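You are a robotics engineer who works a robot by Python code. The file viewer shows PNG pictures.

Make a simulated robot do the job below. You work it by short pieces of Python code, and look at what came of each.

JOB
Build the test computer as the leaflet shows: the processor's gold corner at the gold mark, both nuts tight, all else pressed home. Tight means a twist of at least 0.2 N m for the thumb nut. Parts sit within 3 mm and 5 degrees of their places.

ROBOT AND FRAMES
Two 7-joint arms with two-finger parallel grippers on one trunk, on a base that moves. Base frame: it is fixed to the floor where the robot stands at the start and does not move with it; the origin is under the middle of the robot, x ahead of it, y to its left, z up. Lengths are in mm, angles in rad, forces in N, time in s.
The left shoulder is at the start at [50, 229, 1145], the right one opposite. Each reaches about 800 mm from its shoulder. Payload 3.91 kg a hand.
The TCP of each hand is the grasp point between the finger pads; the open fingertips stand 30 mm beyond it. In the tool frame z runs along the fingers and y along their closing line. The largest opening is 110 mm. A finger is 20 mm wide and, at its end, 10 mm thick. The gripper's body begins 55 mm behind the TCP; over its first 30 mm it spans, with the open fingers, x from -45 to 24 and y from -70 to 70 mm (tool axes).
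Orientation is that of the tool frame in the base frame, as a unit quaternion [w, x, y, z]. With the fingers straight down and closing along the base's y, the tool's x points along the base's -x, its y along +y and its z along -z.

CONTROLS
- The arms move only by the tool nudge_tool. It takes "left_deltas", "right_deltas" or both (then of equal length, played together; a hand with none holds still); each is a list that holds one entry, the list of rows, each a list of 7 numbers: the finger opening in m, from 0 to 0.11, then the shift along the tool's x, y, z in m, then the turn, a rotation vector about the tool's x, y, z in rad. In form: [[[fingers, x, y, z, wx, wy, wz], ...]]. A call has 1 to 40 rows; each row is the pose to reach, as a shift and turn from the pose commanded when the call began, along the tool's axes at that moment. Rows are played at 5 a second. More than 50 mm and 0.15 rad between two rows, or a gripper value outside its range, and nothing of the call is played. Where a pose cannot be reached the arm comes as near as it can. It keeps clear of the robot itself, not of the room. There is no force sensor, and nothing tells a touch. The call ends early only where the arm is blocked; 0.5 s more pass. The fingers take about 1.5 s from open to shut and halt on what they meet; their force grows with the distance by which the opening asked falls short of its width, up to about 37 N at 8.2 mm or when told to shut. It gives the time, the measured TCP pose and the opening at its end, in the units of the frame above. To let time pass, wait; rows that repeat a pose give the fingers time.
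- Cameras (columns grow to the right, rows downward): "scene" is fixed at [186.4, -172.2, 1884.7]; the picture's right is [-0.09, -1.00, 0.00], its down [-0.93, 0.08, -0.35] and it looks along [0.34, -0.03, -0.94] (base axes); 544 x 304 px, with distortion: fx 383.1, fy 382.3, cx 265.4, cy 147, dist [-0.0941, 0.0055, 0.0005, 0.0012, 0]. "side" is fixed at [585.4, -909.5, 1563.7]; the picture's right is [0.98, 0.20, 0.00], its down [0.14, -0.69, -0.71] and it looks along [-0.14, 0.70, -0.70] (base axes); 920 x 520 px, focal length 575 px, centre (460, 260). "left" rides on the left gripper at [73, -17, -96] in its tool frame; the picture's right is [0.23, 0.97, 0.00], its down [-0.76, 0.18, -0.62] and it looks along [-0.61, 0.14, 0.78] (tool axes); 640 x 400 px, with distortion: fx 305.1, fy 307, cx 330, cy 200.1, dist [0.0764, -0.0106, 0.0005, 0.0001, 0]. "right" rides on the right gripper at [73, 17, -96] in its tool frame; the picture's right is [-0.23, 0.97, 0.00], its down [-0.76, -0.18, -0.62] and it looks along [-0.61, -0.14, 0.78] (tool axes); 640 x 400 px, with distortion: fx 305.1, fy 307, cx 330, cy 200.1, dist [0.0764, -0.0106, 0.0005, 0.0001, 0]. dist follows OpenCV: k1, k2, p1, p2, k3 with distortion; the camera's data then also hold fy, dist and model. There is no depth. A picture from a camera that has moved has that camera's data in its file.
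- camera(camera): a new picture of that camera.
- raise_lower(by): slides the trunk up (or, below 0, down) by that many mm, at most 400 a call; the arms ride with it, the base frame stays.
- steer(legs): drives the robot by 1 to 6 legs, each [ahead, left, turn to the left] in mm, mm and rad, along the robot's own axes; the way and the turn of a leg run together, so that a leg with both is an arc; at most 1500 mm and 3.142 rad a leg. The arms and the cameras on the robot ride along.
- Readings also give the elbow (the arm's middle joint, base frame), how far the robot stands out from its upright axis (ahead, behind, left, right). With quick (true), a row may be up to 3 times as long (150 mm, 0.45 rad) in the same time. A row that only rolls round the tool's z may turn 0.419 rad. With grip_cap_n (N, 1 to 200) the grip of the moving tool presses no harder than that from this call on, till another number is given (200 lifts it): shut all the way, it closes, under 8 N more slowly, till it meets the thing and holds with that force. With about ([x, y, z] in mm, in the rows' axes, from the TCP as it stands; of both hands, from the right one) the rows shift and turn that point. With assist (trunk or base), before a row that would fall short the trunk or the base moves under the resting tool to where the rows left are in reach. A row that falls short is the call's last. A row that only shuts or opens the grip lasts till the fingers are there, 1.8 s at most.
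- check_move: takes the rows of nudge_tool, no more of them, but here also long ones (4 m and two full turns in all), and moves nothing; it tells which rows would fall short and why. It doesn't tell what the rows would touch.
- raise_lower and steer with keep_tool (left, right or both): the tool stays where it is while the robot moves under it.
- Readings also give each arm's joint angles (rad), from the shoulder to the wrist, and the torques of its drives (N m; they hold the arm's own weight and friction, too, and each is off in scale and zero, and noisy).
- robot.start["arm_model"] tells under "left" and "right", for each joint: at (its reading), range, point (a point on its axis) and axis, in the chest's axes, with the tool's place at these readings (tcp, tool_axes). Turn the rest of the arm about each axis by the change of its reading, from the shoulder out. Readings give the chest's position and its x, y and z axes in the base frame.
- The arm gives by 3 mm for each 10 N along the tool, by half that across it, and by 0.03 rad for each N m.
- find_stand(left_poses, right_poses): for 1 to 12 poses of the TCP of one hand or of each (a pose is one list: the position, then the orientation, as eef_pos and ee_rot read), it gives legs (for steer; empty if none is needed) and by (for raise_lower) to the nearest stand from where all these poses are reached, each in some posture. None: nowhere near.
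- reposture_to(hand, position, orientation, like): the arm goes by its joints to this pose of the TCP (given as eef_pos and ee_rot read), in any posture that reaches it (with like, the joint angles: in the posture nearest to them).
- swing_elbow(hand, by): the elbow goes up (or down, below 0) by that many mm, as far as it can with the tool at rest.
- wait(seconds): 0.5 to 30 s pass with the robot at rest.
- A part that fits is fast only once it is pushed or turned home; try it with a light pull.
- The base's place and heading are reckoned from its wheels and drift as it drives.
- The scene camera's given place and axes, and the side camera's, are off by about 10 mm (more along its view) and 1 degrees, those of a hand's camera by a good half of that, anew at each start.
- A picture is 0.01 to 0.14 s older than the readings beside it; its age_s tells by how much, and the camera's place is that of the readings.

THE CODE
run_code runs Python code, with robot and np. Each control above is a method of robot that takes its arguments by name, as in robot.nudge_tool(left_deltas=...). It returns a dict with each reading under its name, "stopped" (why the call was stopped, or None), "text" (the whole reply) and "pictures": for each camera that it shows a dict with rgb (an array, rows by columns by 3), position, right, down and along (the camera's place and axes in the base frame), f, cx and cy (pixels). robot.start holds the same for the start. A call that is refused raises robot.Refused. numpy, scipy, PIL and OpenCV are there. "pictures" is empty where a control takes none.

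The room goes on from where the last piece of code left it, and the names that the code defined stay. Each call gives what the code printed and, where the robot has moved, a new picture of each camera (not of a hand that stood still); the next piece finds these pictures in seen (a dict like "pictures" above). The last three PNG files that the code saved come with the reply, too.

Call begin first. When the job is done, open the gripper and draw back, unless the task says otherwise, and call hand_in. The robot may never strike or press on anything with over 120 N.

Request:
begin()

```text
The code runs in /workdir/runs/start0.
t: 0.0
left_eef_pos: [413.7, -50.3, 1089.2]
left_ee_rot: [0.0, 0.0, 1.0, -0.001]
left_gripper_width: 110.1
left_joint angles: [1.836, 0.096, -1.463, 1.48, 1.824, -1.724, 1.417]
left_joint torques: [12.72, 1.69, 6.43, -1.62, -0.06, -0.13, -0.06]
left_elbow: [350.5, 237.9, 1226.5]
right_eef_pos: [292.9, -380.9, 1084.2]
right_ee_rot: [0.0, 0.0, 1.0, -0.001]
right_gripper_width: 109.8
right_joint angles: [0.782, 1.583, -0.3, 2.194, -1.267, 1.951, -2.466]
right_joint torques: [5.69, 9.23, 4.81, -1.74, 0.02, 0.02, -0.04]
right_elbow: [64.6, -542.2, 1156.0]
trunk travel left (down, up): [-365.0, 138.0]
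robot x, y, heading: [0.0, -2.7, -0.0]
stands out: [458.0, 295.0, 295.0, 601.0]
chest position: [-0.4, -0.7, 1145.3]
chest axes: [[1.0, 0.0, 0.0], [0.0, 1.0, 0.0], [0.0, 0.0, 1.0]]
at 0 s; pictures: scene, right, left, side
```

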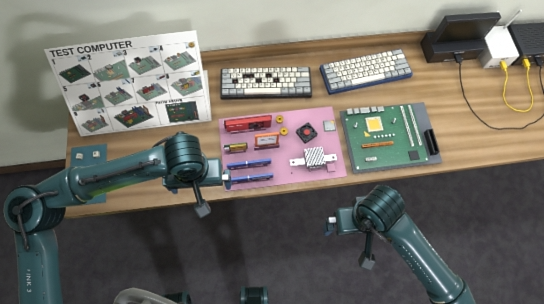

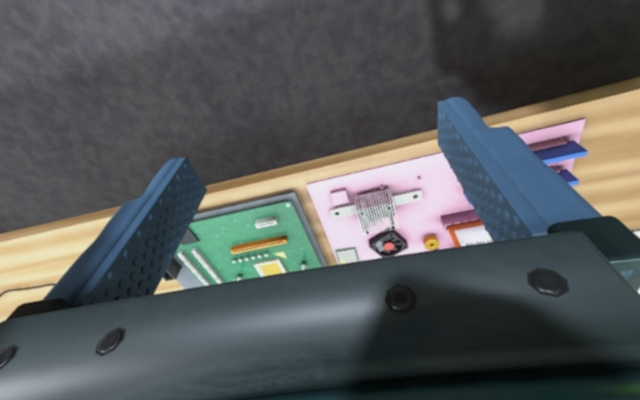

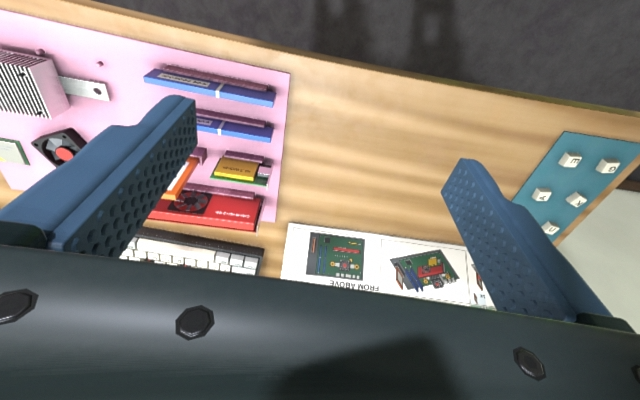

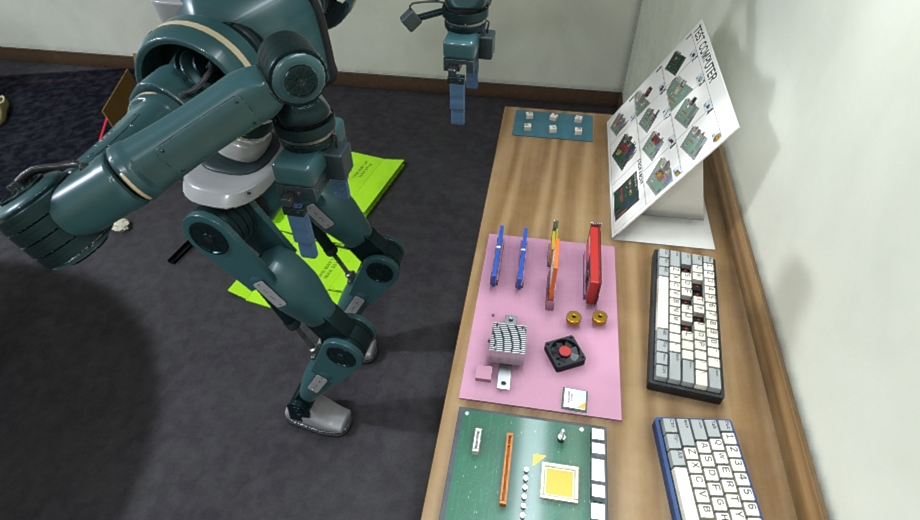

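```python
import numpy as np, cv2, json
from PIL import Image
from scipy.spatial.transform import Rotation as Rot
st=robot.start
print(st.keys())
for k,v in st['pictures'].items():
    print(k,{a:(b if a!='rgb' else b.shape) for a,b in v.items()})
print(st['arm_model'])
def save(img,name,crop=None,s=1):
    if crop is not None:
        x0,y0,x1,y1=crop; img=img[y0:y1,x0:x1]
    if s!=1: img=cv2.resize(img,None,fx=s,fy=s,interpolation=cv2.INTER_CUBIC)
    Image.fromarray(img).save(name)
save(st['pictures']['scene']['rgb'],'a.png',(30,20,230,150),6)
save(st['pictures']['scene']['rgb'],'b.png',(210,90,450,200),5)
save(st['pictures']['side']['rgb'],'c.png',(420,200,680,520),4)
```

```text
dict_keys(['stopped', 'text', 't', 'left_eef_pos', 'left_ee_rot', 'left_gripper_width', 'left_joint angles', 'left_joint torques', 'left_elbow', 'right_eef_pos', 'right_ee_rot', 'right_gripper_width', 'right_joint angles', 'right_joint torques', 'right_elbow', 'trunk travel left (down, up)', 'robot x, y, heading', 'stands out', 'chest position', 'chest axes', 'pictures', 'arm_model'])
scene {'position': array([ 186.4, -172.2, 1884.7]), 'right': array([-0.0881, -0.9961,  0.    ]), 'down': array([-0.9346,  0.0826, -0.3461]), 'along': array([ 0.3447, -0.0305, -0.9382]), 'f': 383.1, 'cx': 265.4, 'cy': 147.0, 'fy': 382.3, 'dist': array([-0.0941,  0.0055,  0.0005,  0.0012,  0.    ]), 'model': 'radial', 'age_s': 0.11, 'rgb': (304, 544, 3)}
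right {'position': array([ 219.5, -365.1, 1179.7]), 'right': array([2.266e-01, 9.739e-01, 4.000e-04]), 'down': array([ 0.7613, -0.1775,  0.6237]), 'along': array([ 0.6075, -0.141 , -0.7817]), 'f': 305.1, 'cx': 330.0, 'cy': 200.1, 'fy': 307.0, 'dist': array([ 0.0764, -0.0106,  0.0005,  0.0001,  0.    ]), 'model': 'radial', 'age_s': 0.109, 'rgb': (400, 640, 3)}
left {'position': array([ 340. ,  -67.8, 1184.5]), 'right': array([-0.2269,  0.974 ,  0.0015]), 'down': array([0.7614, 0.1764, 0.6238]), 'along': array([ 0.6073,  0.1427, -0.7816]), 'f': 305.1, 'cx': 330.0, 'cy': 200.1, 'fy': 307.0, 'dist': array([ 0.0764, -0.0106,  0.0005,  0.0001,  0.    ]), 'model': 'radial', 'age_s': 0.125, 'rgb': (400, 640, 3)}
side {'position': array([ 585.4, -909.5, 1563.7]), 'right': array([0.9795, 0.2017, 0.    ]), 'down': array([ 0.1421, -0.69  , -0.7097]), 'along': array([-0.1431,  0.6951, -0.7045]), 'f': 574.8, 'cx': 460.0, 'cy': 260.0, 'age_s': 0.097, 'rgb': (520, 920, 3)}
{'left': {'at': [1.83574, 0.09564, -1.46276, 1.47934, 1.82439, -1.72386, 1.41791], 'range': [[-1.15192, 2.96706], [-0.40143, 2.56563], [-2.56563, 2.56563], [0.03491, 2.51327], [-2.86234, 2.86234], [-2.00713, 2.00713], [-3.00197, 3.00197]], 'point': [[50.0, 164.6, 0.0], [50.0, 229.0, 0.0], [139.3, 237.9, 24.2], [349.1, 238.8, 83.4], [382.6, 148.8, 102.9], [413.4, -50.5, 134.0], [413.4, -50.5, 79.0]], 'axis': [[0.0, -1.0, 0.0], [-0.2618, 0.0, 0.9651], [-0.9607, -0.0955, -0.2606], [0.2702, -0.1074, -0.9568], [-0.1509, 0.9768, -0.1522], [-0.9883, -0.1526, 0.0002], [0.0003, -0.0002, 1.0]], 'slides': [False, False, False, False, False, False, False], 'tcp': [413.3, -50.4, -56.0], 'tool_axes': [[-1.0, -0.0004, 0.0003], [-0.0004, 1.0, 0.0002], [-0.0003, 0.0002, -1.0]]}, 'right': {'at': [0.78278, 1.58266, -0.30055, 2.19353, -1.26728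, 1.95163, -2.46615], 'range': [[-1.15192, 2.96706], [-0.40143, 2.56563], [-2.56563, 2.56563], [0.03491, 2.51327], [-2.86234, 2.86234], [-2.00713, 2.00713], [-3.00197, 3.00197]], 'point': [[50.0, -164.6, 0.0], [50.0, -229.0, 0.0], [49.2, -322.0, 0.8], [65.1, -539.0, 11.9], [144.9, -499.6, 53.1], [292.7, -381.2, 129.0], [292.7, -381.2, 74.0]], 'axis': [[0.0, -1.0, 0.0], [-0.709, 0.0, -0.7053], [-0.0083, -0.9999, 0.0084], [-0.4637, 0.0113, 0.8859], [0.7245, 0.5804, 0.3718], [-0.6253, 0.7804, 0.0001], [0.0, 0.0001, -1.0]], 'slides': [False, False, False, False, False, False, False], 'tcp': [292.7, -381.2, -61.0], 'tool_axes': [[-1.0, 0.0, 0.0], [0.0, 1.0, 0.0001], [0.0, 0.0001, -1.0]]}}
at 0 s; pictures: a.png, b.png, c.png
```

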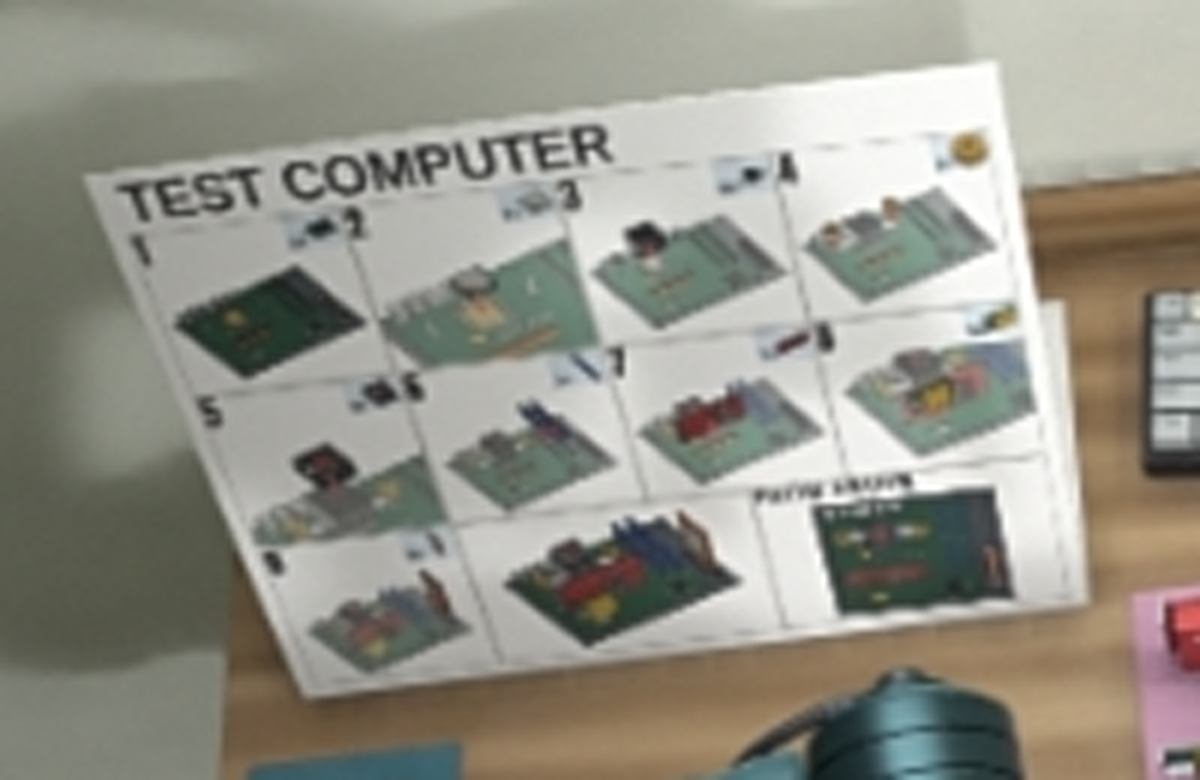

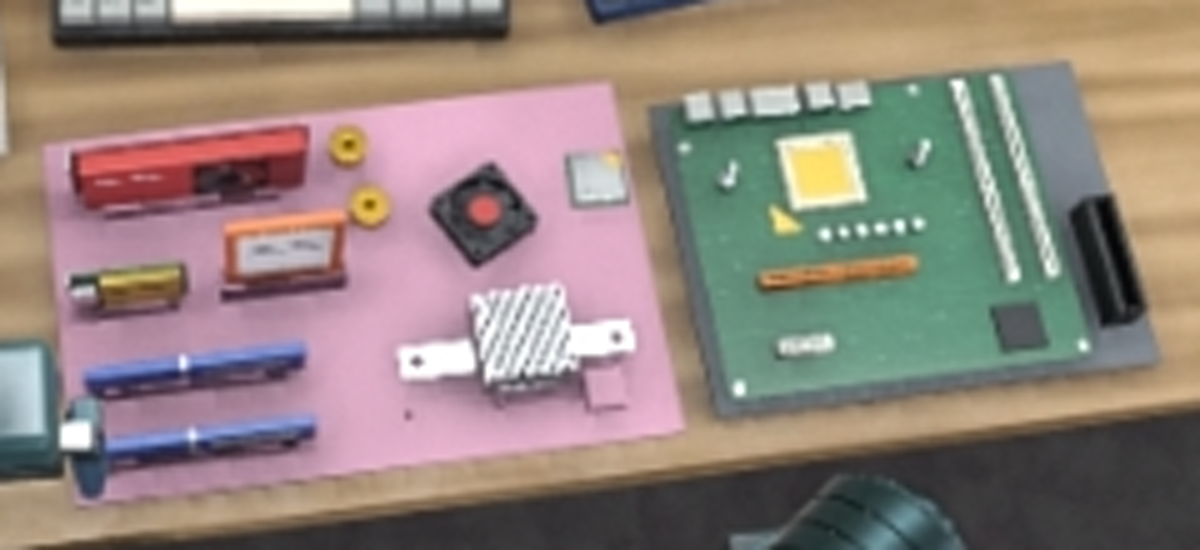

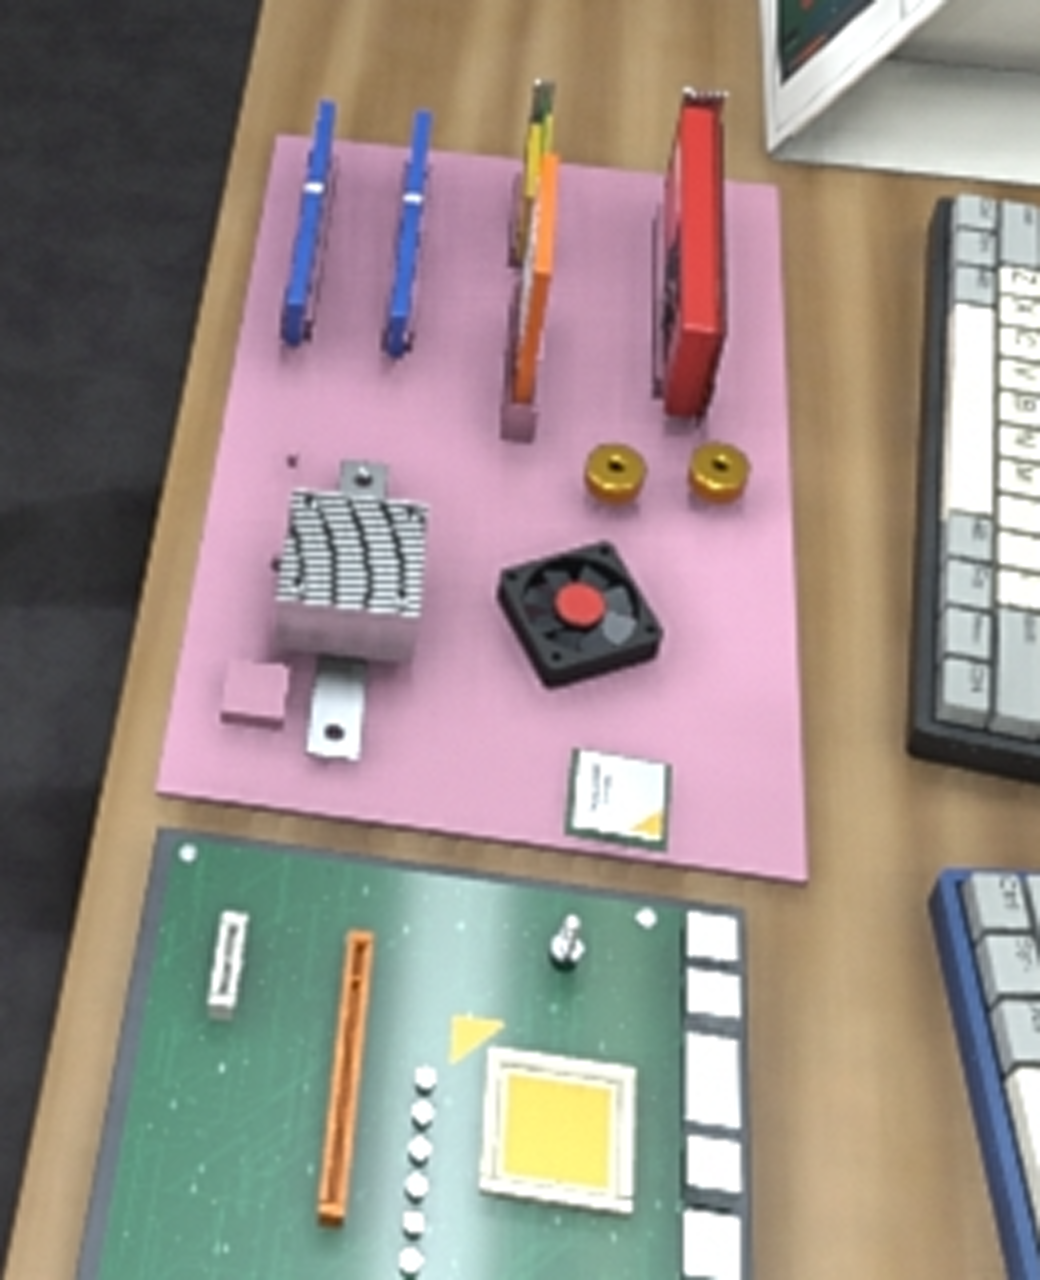

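```python
def K_of(p): return np.array([[p['f'],0,p['cx']],[0,p.get('fy',p['f']),p['cy']],[0,0,1.]])
def D_of(p): return np.array(p.get('dist',np.zeros(5)),float)
def Rc(p): return np.stack([p['right'],p['down'],p['along']],1)
def ray(p,u,v):
    x=cv2.undistortPointsIter(np.array([[[u,v]]],float),K_of(p),D_of(p),None,None,(cv2.TERM_CRITERIA_COUNT|cv2.TERM_CRITERIA_EPS,50,1e-9))[0,0]
    d=Rc(p)@np.array([x[0],x[1],1.]); return np.array(p['position'],float),d/np.linalg.norm(d)
def onz(p,u,v,z):
    o,d=ray(p,u,v); return o+d*(z-o[2])/d[2]
def proj(p,X):
    X=np.atleast_2d(np.array(X,float)); Y=(X-p['position'])@Rc(p)
    uv,_=cv2.projectPoints(Y,np.zeros(3),np.zeros(3),K_of(p),D_of(p)); return uv[:,0]
def tri(obs):
    A=np.zeros((3,3));b=np.zeros(3);rs=[]
    for p,u,v in obs:
        o,d=ray(p,u,v);M=np.eye(3)-np.outer(d,d);A+=M;b+=M@o;rs.append((o,M))
    X=np.linalg.solve(A,b); return X,[round(float(np.linalg.norm(M@(X-o))),1) for o,M in rs]
np.set_printoptions(precision=1,suppress=True,linewidth=160)
P=st['pictures']
sc=lambda x,y:(P['scene'],210+x/5-0.4,90+y/5-0.4)
sd=lambda x,y:(P['side'],420+x/4-0.4,200+y/4-0.4)
for n,a,b in [('mat fr',(612,83),(807,882)),('mat nr',(683,428),(158,793)),('mat fl',(44,147),(777,186)),('nut1',(348,146),(719,466)),('nut2',(369,205),(616,466)),('fan',(484,209),(580,605)),('cpu',(597,179),(619,797)),('sock',(821,171),(558,1130)),('hole',(616,336),(335,732))]:
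    print(n,tri([sc(*a),sd(*b)]))
for n,a,b in [('leaf TR',(30+997/6,20+63/6),(739,127)),('leaf BR',(30+1088/6,20+603/6),(612,236)),('leaf TL',(30+86/6,20+173/6),(701,20))]:
    print(n,tri([(P['scene'],*a),(P['side'],*b)]))
```

```text
mat fr (array([ 723.4, -430.5,  782.3]), [11.0, 11.0])
mat nr (array([ 483.4, -439.5,  783.8]), [3.9, 3.9])
mat fl (array([703. , -66.6, 799.6]), [11.6, 11.6])
nut1 (array([ 681.5, -255.1,  808.1]), [10.3, 10.3])
nut2 (array([ 639.6, -263.8,  808.8]), [9.4, 9.4])
fan (array([ 631.6, -334.4,  803.5]), [8.1, 8.1])
cpu (array([ 653.4, -410. ,  786.8]), [9.0, 9.0])
sock (array([ 641.7, -549.5,  795.4]), [7.7, 7.7])
hole (array([ 544.6, -405.4,  792.4]), [6.4, 6.4])
leaf TR (array([ 846.6,  -44.2, 1063. ]), [14.6, 14.6])
leaf BR (array([697.7, -44.9, 805.2]), [12.0, 12.0])
leaf TL (array([ 825. ,  361.1, 1070.4]), [11.2, 11.2])
at 0 s; pictures: none, as the robot has not moved
```

```python
import time
S={'last':st}
def q2R(q): return Rot.from_quat([q[1],q[2],q[3],q[0]]).as_matrix()
def R2q(R):
    x,y,z,w=Rot.from_matrix(R).as_quat(); return [w,x,y,z]
def upd(r):
    if 'left_eef_pos' in r: S['last']=r
    return r
def pose(h):
    r=S['last']; return np.array(r[h+'_eef_pos'],float),q2R(r[h+'_ee_rot'])
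GR={'left':0.11,'right':0.11}
R0=np.diag([-1.,1,-1])
def Rz(d): return Rot.from_euler('z',d,degrees=True).as_matrix()
def Ry(d): return Rot.from_euler('y',d,degrees=True).as_matrix()
def Rx(d): return Rot.from_euler('x',d,degrees=True).as_matrix()
def Rd(yaw=0,tilt=0): return Rz(yaw)@Ry(-tilt)@R0   # tilt>0: fingers lean away from the camera side
CAMOFF={'left':np.array([73,-17,-96.]),'right':np.array([73,17,-96.])}
def rows_to(h,p,R=None,g=None,step=35,astep=0.12,hold=0):
    p0,Ra=pose(h)
    if R is None: R=Ra
    if g is None: g=GR[h]
    d=Ra.T@(np.array(p,float)-p0); w=Rot.from_matrix(Ra.T@R).as_rotvec()
    n=int(max(1,np.ceil(np.linalg.norm(d)/step),np.ceil(np.linalg.norm(w)/astep)))
    rows=[[g,*(d*(i/n)/1000),*(w*i/n)] for i in range(1,n+1)]
    rows+= [rows[-1]]*hold
    return [[float(x) for x in r] for r in rows]
def info(h):
    r=S['last'];p,R=pose(h)
    yaw=np.degrees(np.arctan2(-R[0,1],R[1,1]))
    print(h,'t',r['t'],'p',p,'yaw %.2f'%yaw,'z-axis',[round(float(x),3) for x in R[:,2]],'w',r[h+'_gripper_width'],'q',r[h+'_joint angles'],'stop',r['stopped'])
def mv(h,p,R=None,g=None,step=35,astep=0.12,hold=0,quiet=False,**kw):
    rows=rows_to(h,p,R,g,step,astep,hold)
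    if g is not None: GR[h]=g
    assert len(rows)<=40,len(rows)
    r=upd(robot.nudge_tool(**{h+'_deltas':[rows]},**kw))
    if not quiet or r['stopped']: info(h)
    return r
def chk(h,p,R=None):
    r=robot.check_move(**{h+'_deltas':[rows_to(h,p,R)]}); print(r['text']); return r
PIC={}
def snap(c,name=None):
    r=robot.camera(camera=c); p=r['pictures'][c]
    if name: PIC[name]=p
    return p
Rt=Rd(0,38); cp=np.array([545,130,1062.]); tp=cp-Rt@CAMOFF['left']; print(tp)
chk('left',tp,Rt)
```

```text
[ 661.6  147.  1031.3]
every row is in reach
at 0 s; pictures: scene, side
```

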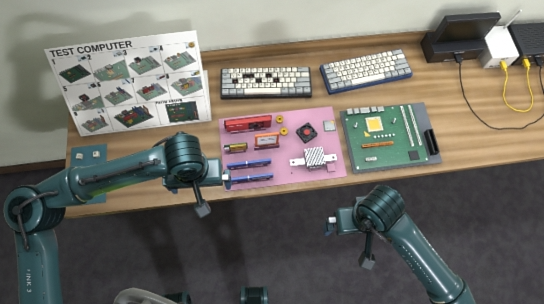

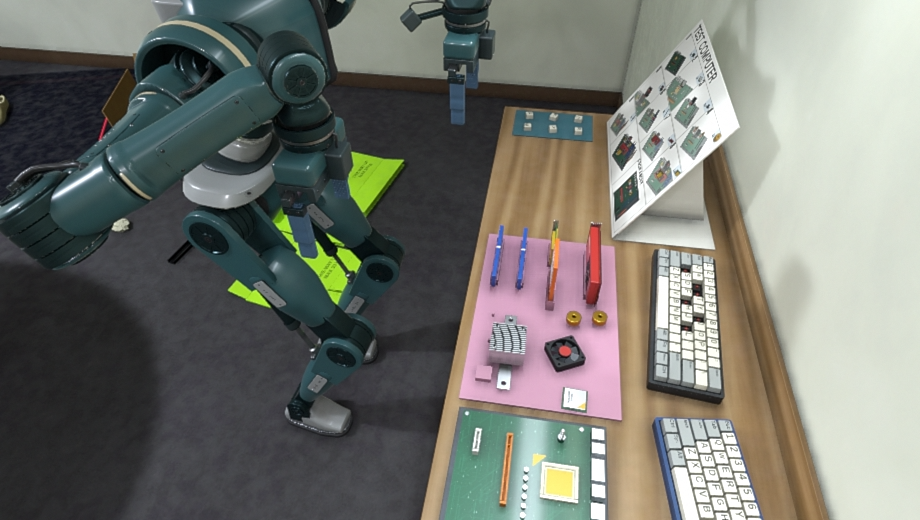

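```python
mv('left',tp,Rt)
p=snap('left','leaf0')
save(p['rgb'][::-1,::-1].copy(),'a.png',(0,130,640,400),2.5)
```

```text
left t 2.6 p [ 660.1  146.8 1030.4] yaw -0.18 z-axis [0.615, 0.001, -0.789] w 110.1 q [1.689, 0.492, -1.646, 1.344, 1.148, -1.159, 0.955] stop None
at 3 s; pictures: scene, left, side, a.png
```

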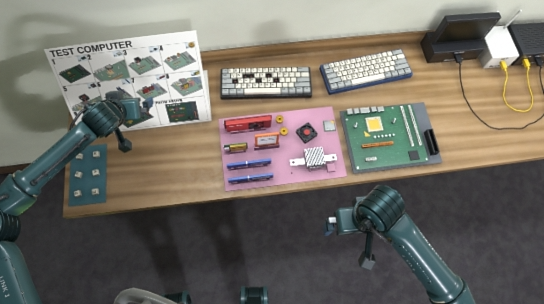

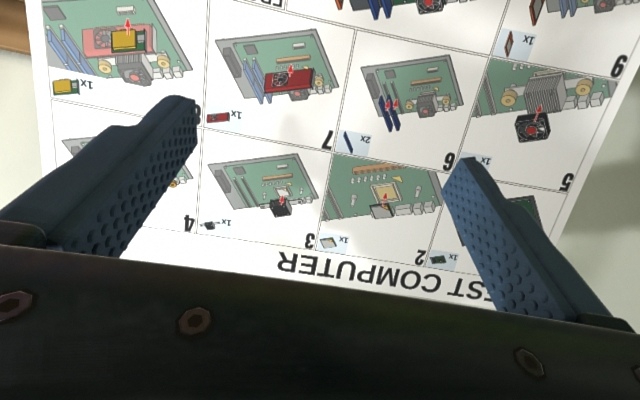

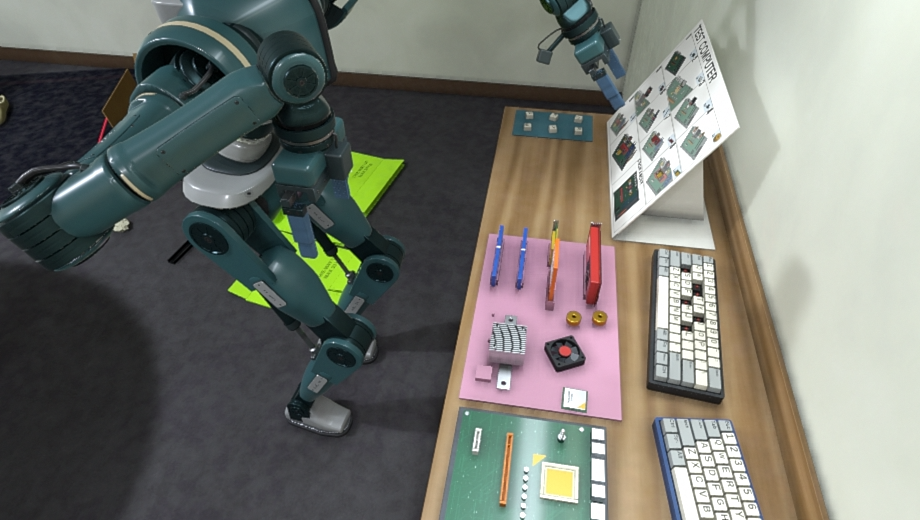

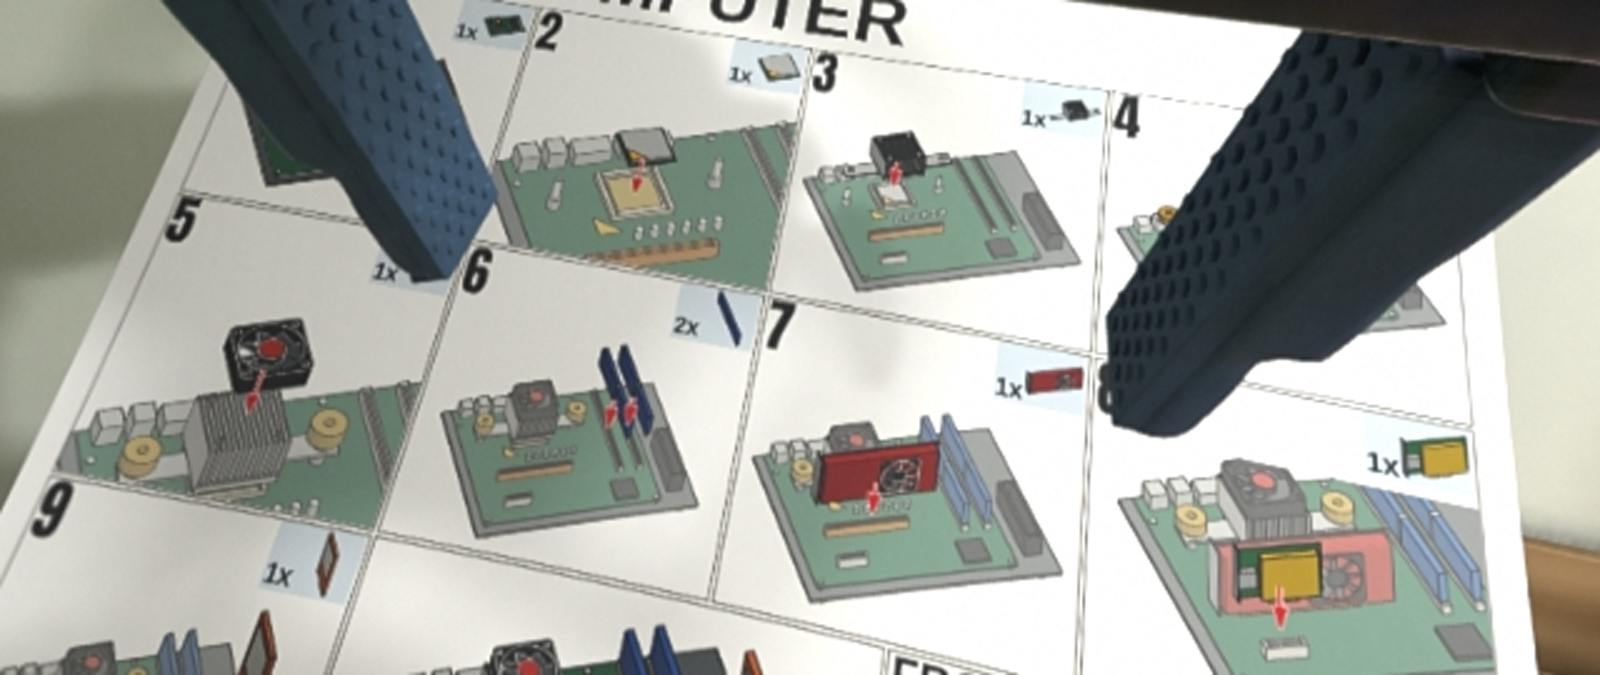

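```python
Lc=np.array([770,160,935.]); Ln=np.array([-0.87,-0.046,0.49]); Ln/=np.linalg.norm(Ln)
Lr=np.array([0.053,-0.999,0]); Lu=np.cross(Ln,Lr); print(Lu)
def leafview(a,b,name,dist=205):
    cp=Lc+a*Lr+b*Lu+dist*Ln
    mv('left',cp-Rt@CAMOFF['left'],Rt,hold=1); return snap('left',name)
outs=[]
for i,(a,b) in enumerate([(140,60),(140,-95),(0,-95)]):
    p=leafview(a,b,'leaf%d'%(i+1))
    save(p['rgb'][::-1,::-1].copy(),'abc'[i]+'.png',(100,150,520,400),3.5)
```

```text
[0.5 0.  0.9]
left t 4.2 p [ 742.5   34.2 1056.4] yaw 0.29 z-axis [0.617, 0.005, -0.787] w 110.1 q [1.672, -0.244, -1.532, 0.169, 1.281, -1.07, 0.482] stop None
left t 5.7 p [668.5  24.8 922.5] yaw -0.04 z-axis [0.615, -0.002, -0.789] w 110.1 q [1.52, 0.131, -1.751, 1.059, 1.011, -1.035, 1.152] stop None
left t 7.3 p [663.4 165.1 923.2] yaw -0.07 z-axis [0.612, -0.004, -0.791] w 110.1 q [1.548, 0.513, -1.773, 1.323, 1.031, -0.948, 1.049] stop None
at 7 s; pictures: scene, left, side, a.png, b.png, c.png
```

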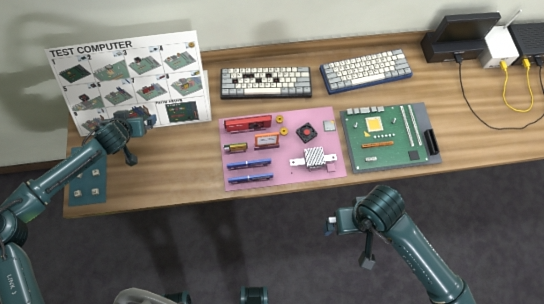

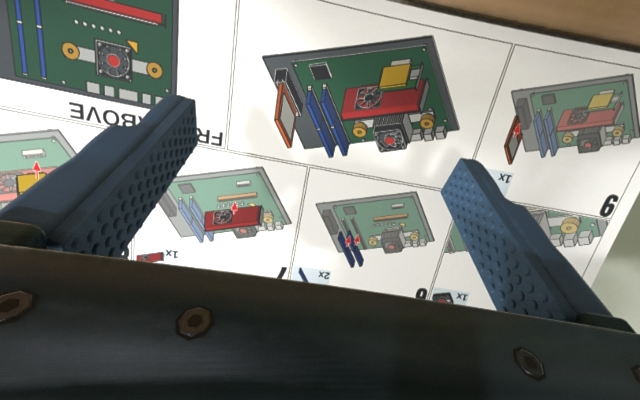

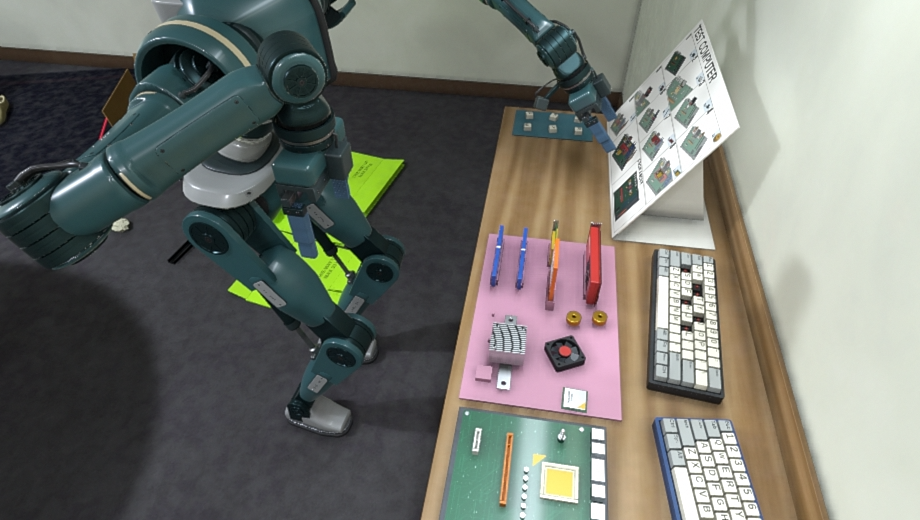

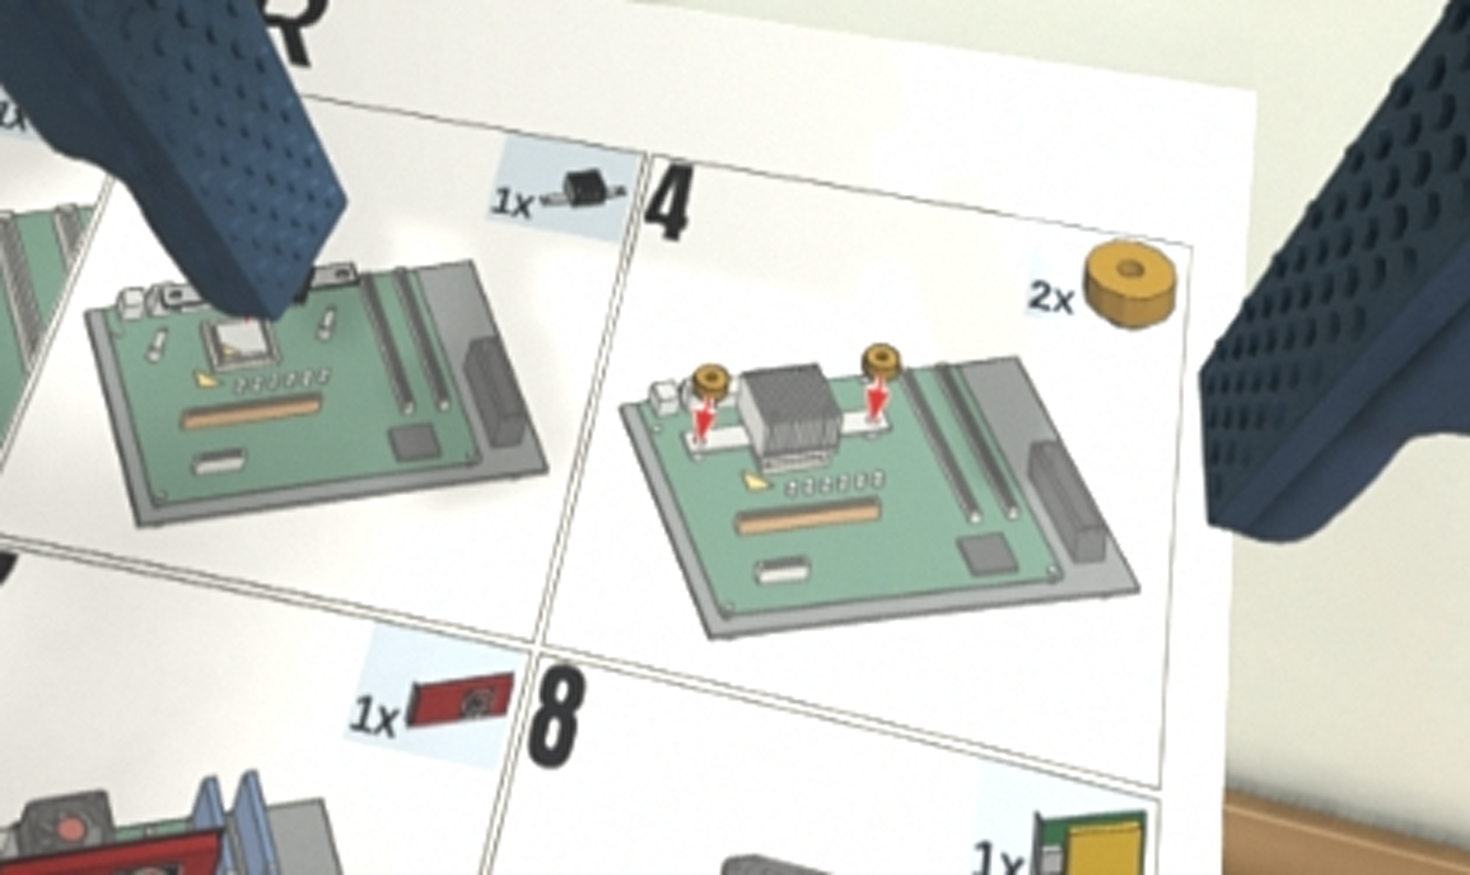

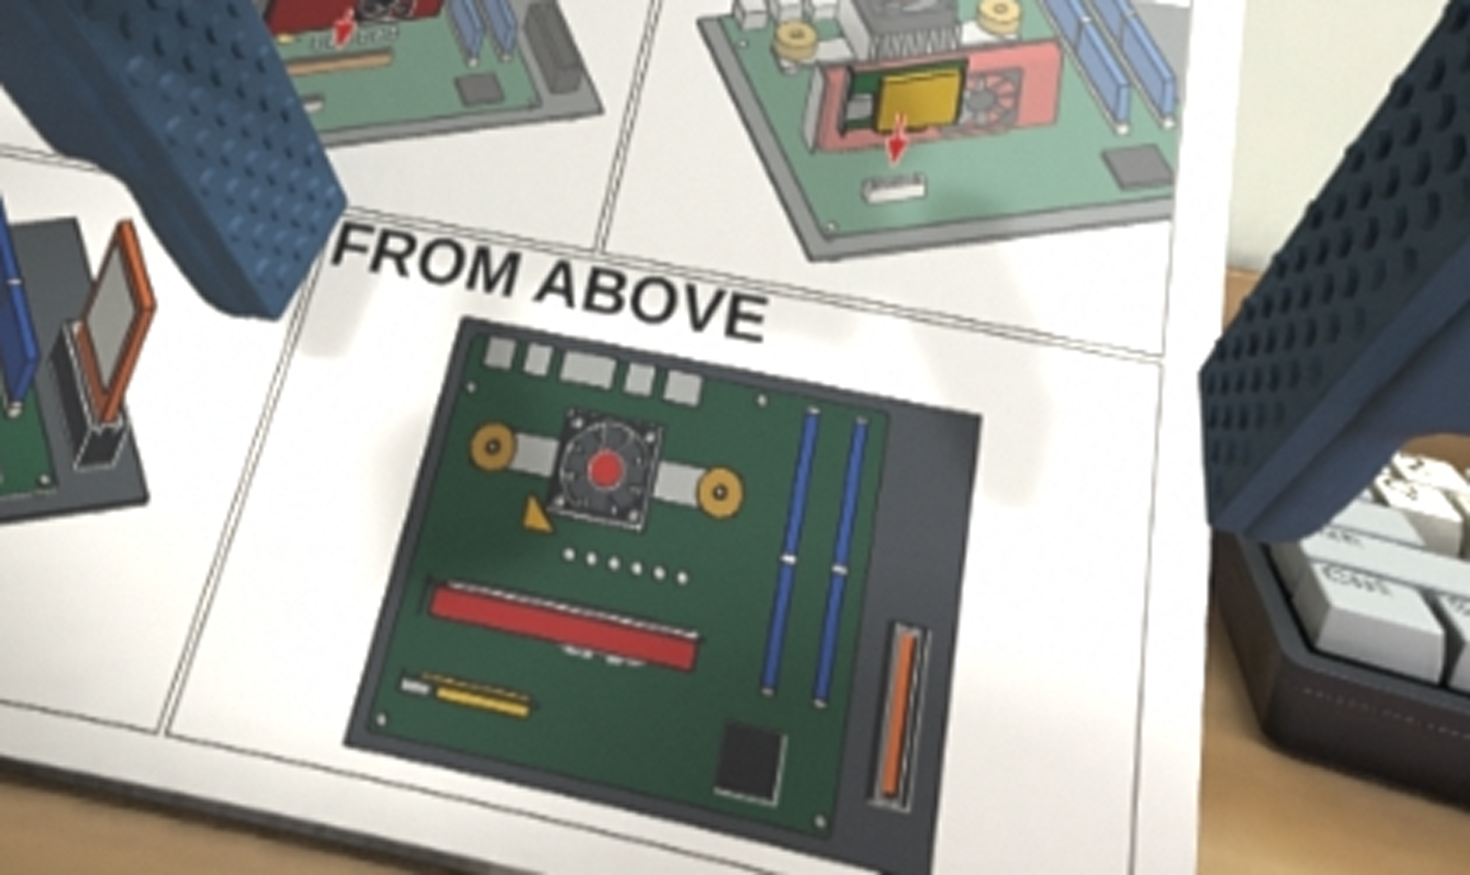

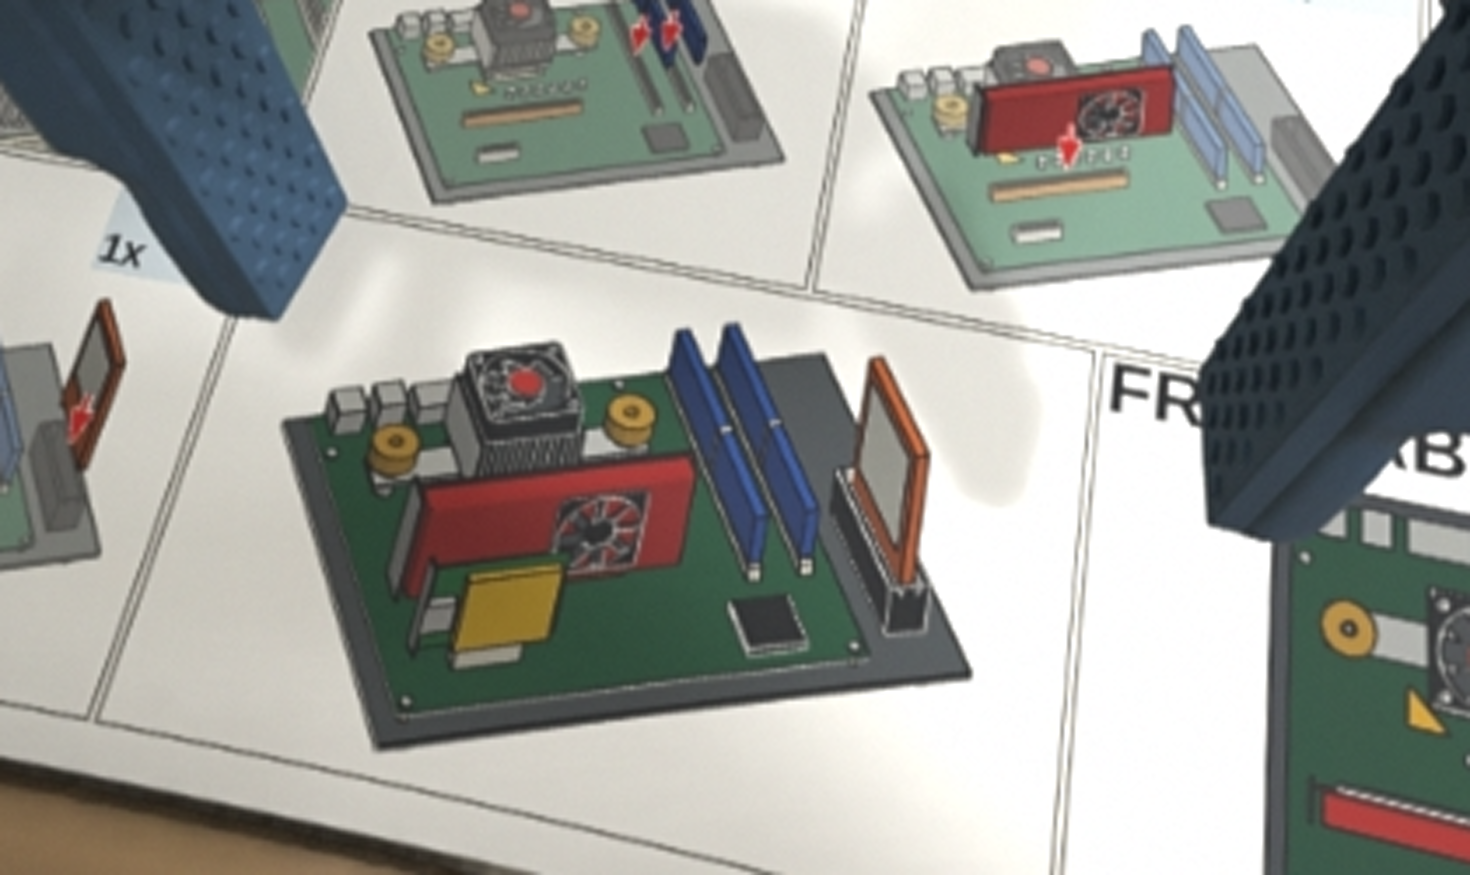

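```python
mv('left',[560,200,1020],Rd(0,20))
mv('left',[330,300,1080],Rd(0,0))
for u,v in [(65,218),(220,199),(350,184),(540,161)]: print(onz(P['scene'],u,v,785))
for u,v in [(504,107),(478,240),(450,380),(422,518)]: print(onz(P['side'],u,v,785))
ps=[]
for x,y,z,yaw in [(500,-130,830,90),(690,-150,850,90),(690,-150,960,90),(650,-610,820,0),(630,-690,830,0),(630,-690,950,0),(550,-735,950,0),(520,-510,830,90)]:
    ps.append([x,y,z]+[float(a) for a in R2q(Rd(yaw))])
r=robot.find_stand(right_poses=ps); print(r['text'])
print(S['last']['text'])
```

```text
left t 8.6 p [ 558.1  201.1 1018.5] yaw 0.02 z-axis [0.348, 0.002, -0.937] w 110.1 q [1.777, 0.733, -1.696, 1.637, 1.442, -1.356, 0.925] stop None
left t 10.7 p [ 331.2  299.4 1080.5] yaw 0.00 z-axis [0.002, 0.002, -1.0] w 110.1 q [1.997, 1.292, -1.58, 2.19, 1.902, -1.824, 0.941] stop None
[419.9 401.1 785. ]
[440.5 -61.5 785. ]
[ 451.5 -447.7  785. ]
[  466.7 -1071.6   785. ]
[425.4 441.  785. ]
[451.  -78.5 785. ]
[ 466.2 -409.5  785. ]
[ 475.7 -626.3  785. ]
legs: [[225.0, -150.0, 0.0]]
by: 0.0
t: 10.7
left_eef_pos: [331.2, 299.4, 1080.5]
left_ee_rot: [0.001, 0.0, 1.0, 0.001]
left_gripper_width: 110.1
left_joint angles: [1.997, 1.292, -1.58, 2.19, 1.902, -1.824, 0.941]
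left_joint torques: [6.47, -3.18, 5.85, -1.94, 0.01, -0.22, -0.09]
left_elbow: [145.3, 521.8, 1186.3]
right_eef_pos: [292.9, -381.0, 1084.1]
right_ee_rot: [0.0, 0.0, 1.0, -0.001]
right_gripper_width: 109.8
right_joint angles: [0.792, 1.585, -0.312, 2.194, -1.267, 1.948, -2.468]
right_joint torques: [5.91, 9.28, 4.74, -1.57, -0.03, 0.05, -0.03]
right_elbow: [63.0, -539.4, 1159.4]
left joints allow a turn about the tool's z of: [3.84, -2.094]
trunk travel left (down, up): [-365.0, 138.0]
robot x, y, heading: [0.0, -2.7, -0.0]
stands out: [378.0, 295.0, 583.0, 601.0]
chest position: [-0.0, 0.0, 1145.4]
chest axes: [[1.0, -0.0001, -0.0001], [0.0001, 1.0, 0.0001], [0.0001, -0.0001, 1.0]]
at 11 s; pictures: scene, left, side
```

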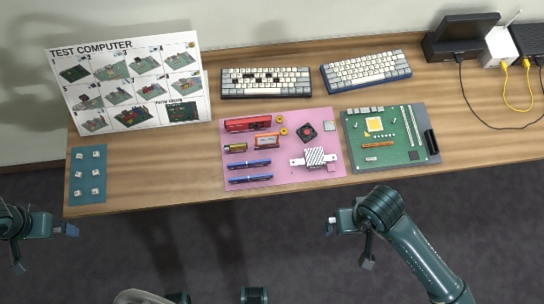

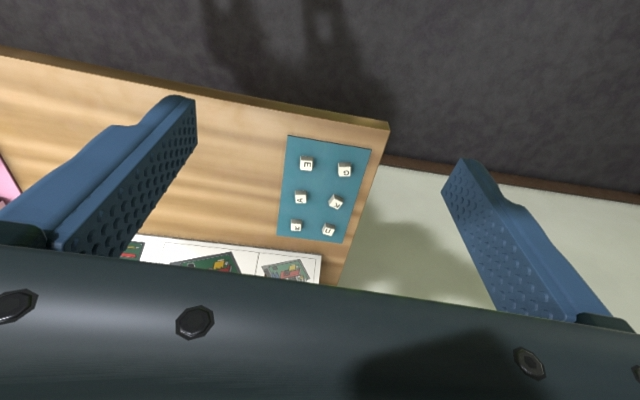

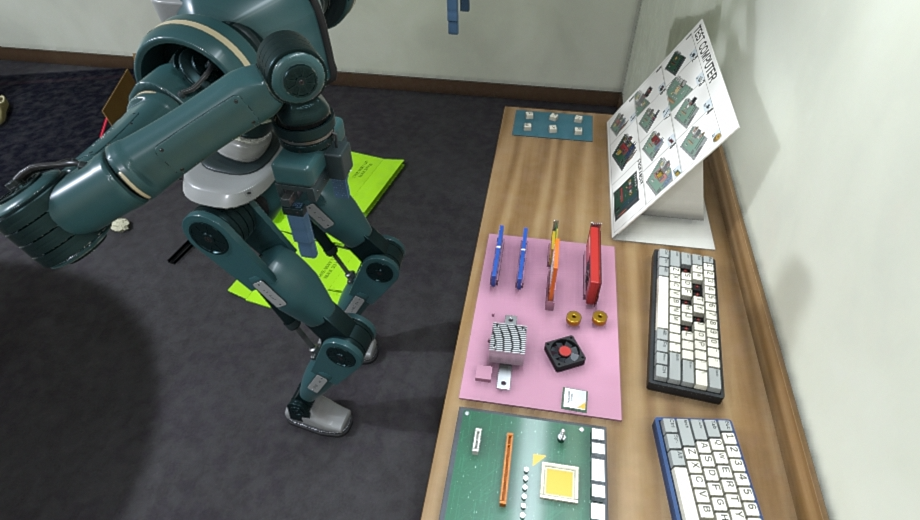

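```python
from scipy.optimize import least_squares
AM=st['arm_model']
def fk(h,q,chest=np.zeros(3),full=False):
    m=AM[h];R=np.eye(3);t=np.zeros(3);pts=[]
    for i in range(7):
        a=np.array(m['axis'][i]);a=a/np.linalg.norm(a);p=np.array(m['point'][i])
        pts.append(R@p+t+chest)
        Ri=Rot.from_rotvec(a*(q[i]-m['at'][i])).as_matrix()
        t=R@(p-Ri@p)+t;R=R@Ri
    out=(R@np.array(m['tcp'])+t+chest,R@np.array(m['tool_axes']).T)
    return out+(pts,) if full else out
print(fk('left',S['last']['left_joint angles'],np.array(S['last']['chest position'])))
def ik(h,p,R,chest,q0):
    lo,hi=np.array(AM[h]['range']).T
    def f(q):
        a,b=fk(h,q,chest); return np.r_[a-p,200*Rot.from_matrix(b.T@R).as_rotvec(),0.3*(q-q0)]
    s=least_squares(f,np.clip(q0,lo+.06,hi-.06),bounds=(lo+.05,hi-.05)); return s.x,np.linalg.norm(s.fun[:6])
q0=np.array(S['last']['right_joint angles'])
np.set_printoptions(precision=2)
for ch in ([140,-180,1145],[140,-180,1080],[170,-180,1100]):
    print(ch)
    for x,y,z,yaw in [(500,-130,830,90),(690,-150,850,90),(690,-150,850,-90),(690,-150,960,90),(650,-610,820,0),(630,-690,830,0),(630,-690,950,0),(550,-735,950,0),(520,-510,830,90),(655,-410,810,90),(655,-410,810,-90)]:
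        q,e=ik('right',np.array([x,y,z]),Rd(yaw),np.array(ch,float),q0); print('  ',x,y,z,yaw,q,round(e,1))
print(tri([(P['scene'],255,292),(P['side'],358,355)]),tri([(P['scene'],180,298),(P['side'],395,268)]))
print(onz(P['side'],350,425,0),onz(P['side'],290,415,0))
save(seen['side']['rgb'],'a.png',(150,50,520,460),2.5)
```

```text
(array([ 331.3,  299.9, 1080.1]), array([[-1., -0.,  0.],
       [-0.,  1.,  0.],
       [-0.,  0., -1.]]))
[140, -180, 1145]
   500 -130 830 90 [ 1.7  -0.01 -2.11  1.74 -1.57  1.02 -2.95] 12.8
   690 -150 850 90 [ 1.86 -0.09 -2.4   1.46 -1.57  0.69 -2.95] 89.8
   690 -150 850 -90 [ 1.13 -0.12 -1.03  0.84 -2.29  1.67 -0.77] 0.0
   690 -150 960 90 [ 1.93  0.07 -2.08  1.54 -1.57  1.02 -2.95] 102.9
   650 -610 820 0 [ 0.9   0.93 -0.92  1.24 -1.96  1.52 -2.95] 0.0
   630 -690 830 0 [ 1.45  1.13 -1.82  1.24 -1.57  1.2  -2.95] 19.7
   630 -690 950 0 [ 1.66  1.19 -1.71  1.32 -1.57  1.51 -2.95] 18.7
   550 -735 950 0 [ 2.12  1.44 -2.21  1.55 -1.57  1.47 -2.95] 27.7
   520 -510 830 90 [ 1.85  0.93 -2.52  2.21 -2.25  1.06 -2.95] 94.7
   655 -410 810 90 [ 1.82  0.53 -2.52  1.81 -2.07  0.71 -2.95] 90.1
   655 -410 810 -90 [ 0.8   0.55 -0.8   1.43 -2.25  1.72 -1.  ] 0.0
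[140, -180, 1080]
   500 -130 830 90 [ 1.69  0.08 -1.88  1.81 -1.57  1.26 -2.95] 15.7
   690 -150 850 90 [ 1.92  0.01 -2.23  1.52 -1.57  0.87 -2.95] 97.0
   690 -150 850 -90 [ 1.23 -0.1  -1.01  0.92 -2.22  1.79 -0.73] 0.0
   690 -150 960 90 [ 1.9   0.14 -1.84  1.53 -1.57  1.27 -2.95] 111.8
   650 -610 820 0 [ 0.95  0.95 -0.8   1.32 -1.97  1.7  -2.94] 0.0
   630 -690 830 0 [ 1.57  1.18 -1.77  1.3  -1.57  1.36 -2.95] 18.4
   630 -690 950 0 [ 1.76  1.19 -1.64  1.31 -1.57  1.67 -2.95] 20.4
   550 -735 950 0 [ 2.07  1.44 -1.95  1.53 -1.57  1.68 -2.95] 29.9
   520 -510 830 90 [ 2.06  0.93 -2.52  2.33 -2.07  1.17 -2.95] 107.4
   655 -410 810 90 [ 1.99  0.54 -2.52  1.92 -1.97  0.78 -2.95] 100.1
   655 -410 810 -90 [ 0.9   0.58 -0.79  1.51 -2.17  1.86 -0.95] 0.0
[170, -180, 1100]
   500 -130 830 90 [ 1.67  0.07 -1.91  1.84 -1.57  1.22 -2.95] 1.6
   690 -150 850 90 [ 1.89  0.01 -2.22  1.57 -1.57  0.89 -2.95] 82.8
   690 -150 850 -90 [ 1.12 -0.05 -0.99  1.11 -2.27  1.83 -0.64] 0.0
   690 -150 960 90 [ 1.86  0.15 -1.82  1.59 -1.57  1.3  -2.95] 96.3
   650 -610 820 0 [ 0.82  1.03 -0.76  1.45 -1.95  1.65 -2.89] 0.0
   630 -690 830 0 [ 1.55  1.26 -1.81  1.4  -1.57  1.31 -2.95] 12.9
   630 -690 950 0 [ 1.71  1.28 -1.63  1.42 -1.57  1.65 -2.95] 13.7
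   550 -735 950 0 [ 2.6   1.52 -2.52  1.63 -1.58  1.65 -2.95] 27.2
   520 -510 830 90 [ 1.99  0.97 -2.52  2.37 -2.13  1.2  -2.95] 98.4
   655 -410 810 90 [ 1.96  0.57 -2.52  1.97 -1.99  0.8  -2.95] 87.9
   655 -410 810 -90 [ 0.8   0.62 -0.76  1.64 -2.18  1.85 -0.9 ] 0.0
(array([ 168.55, -132.57,  393.55]), [1.1, 1.1]) (array([177.38, 142.17, 425.75]), [7.8, 7.8])
[  86.52 -120.21    0.  ] [-103.13 -125.13    0.  ]
at 11 s; pictures: a.png
```

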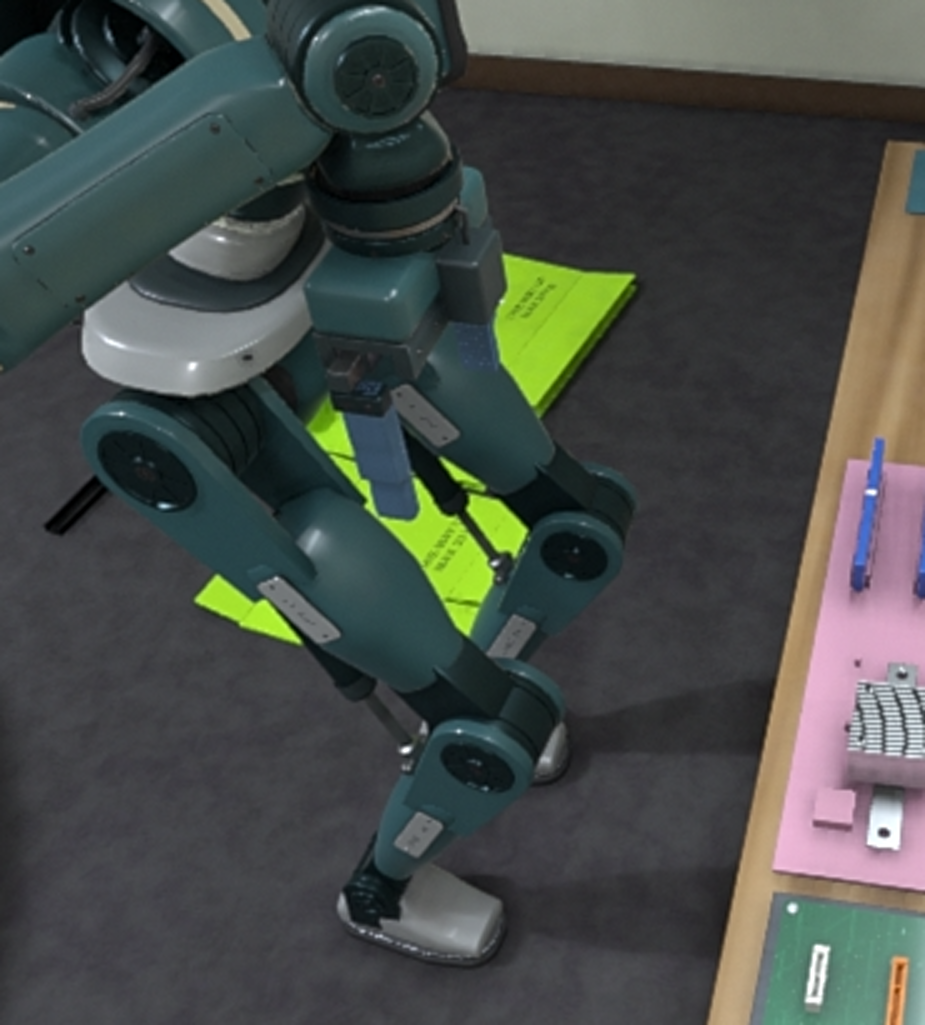

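```python
r=upd(robot.steer(legs=[[140,-190,0]])); print(r['text'])
```

```text
t: 13.2
left_eef_pos: [470.6, 107.5, 1079.4]
left_ee_rot: [-0.001, -0.002, 1.0, 0.002]
left_gripper_width: 110.1
left_joint angles: [1.995, 1.286, -1.58, 2.187, 1.904, -1.826, 0.942]
left_joint torques: [6.97, -2.45, 5.8, -1.86, -0.06, -0.13, -0.05]
left_elbow: [286.4, 329.8, 1189.3]
right_eef_pos: [432.9, -572.4, 1082.6]
right_ee_rot: [0.0, -0.001, 1.0, -0.001]
right_gripper_width: 109.8
right_joint angles: [0.792, 1.585, -0.312, 2.194, -1.267, 1.948, -2.468]
right_joint torques: [5.87, 9.57, 4.84, -1.77, -0.04, -0.03, -0.02]
right_elbow: [205.8, -729.1, 1158.6]
trunk travel left (down, up): [-365.0, 138.0]
robot x, y, heading: [136.8, -193.1, 0.001]
stands out: [379.0, 295.0, 583.0, 601.0]
chest position: [139.0, -191.7, 1144.3]
chest axes: [[1.0, 0.0024, -0.0001], [-0.0024, 1.0, 0.0003], [0.0001, -0.0003, 1.0]]
at 13 s; pictures: scene, right, left, side
```

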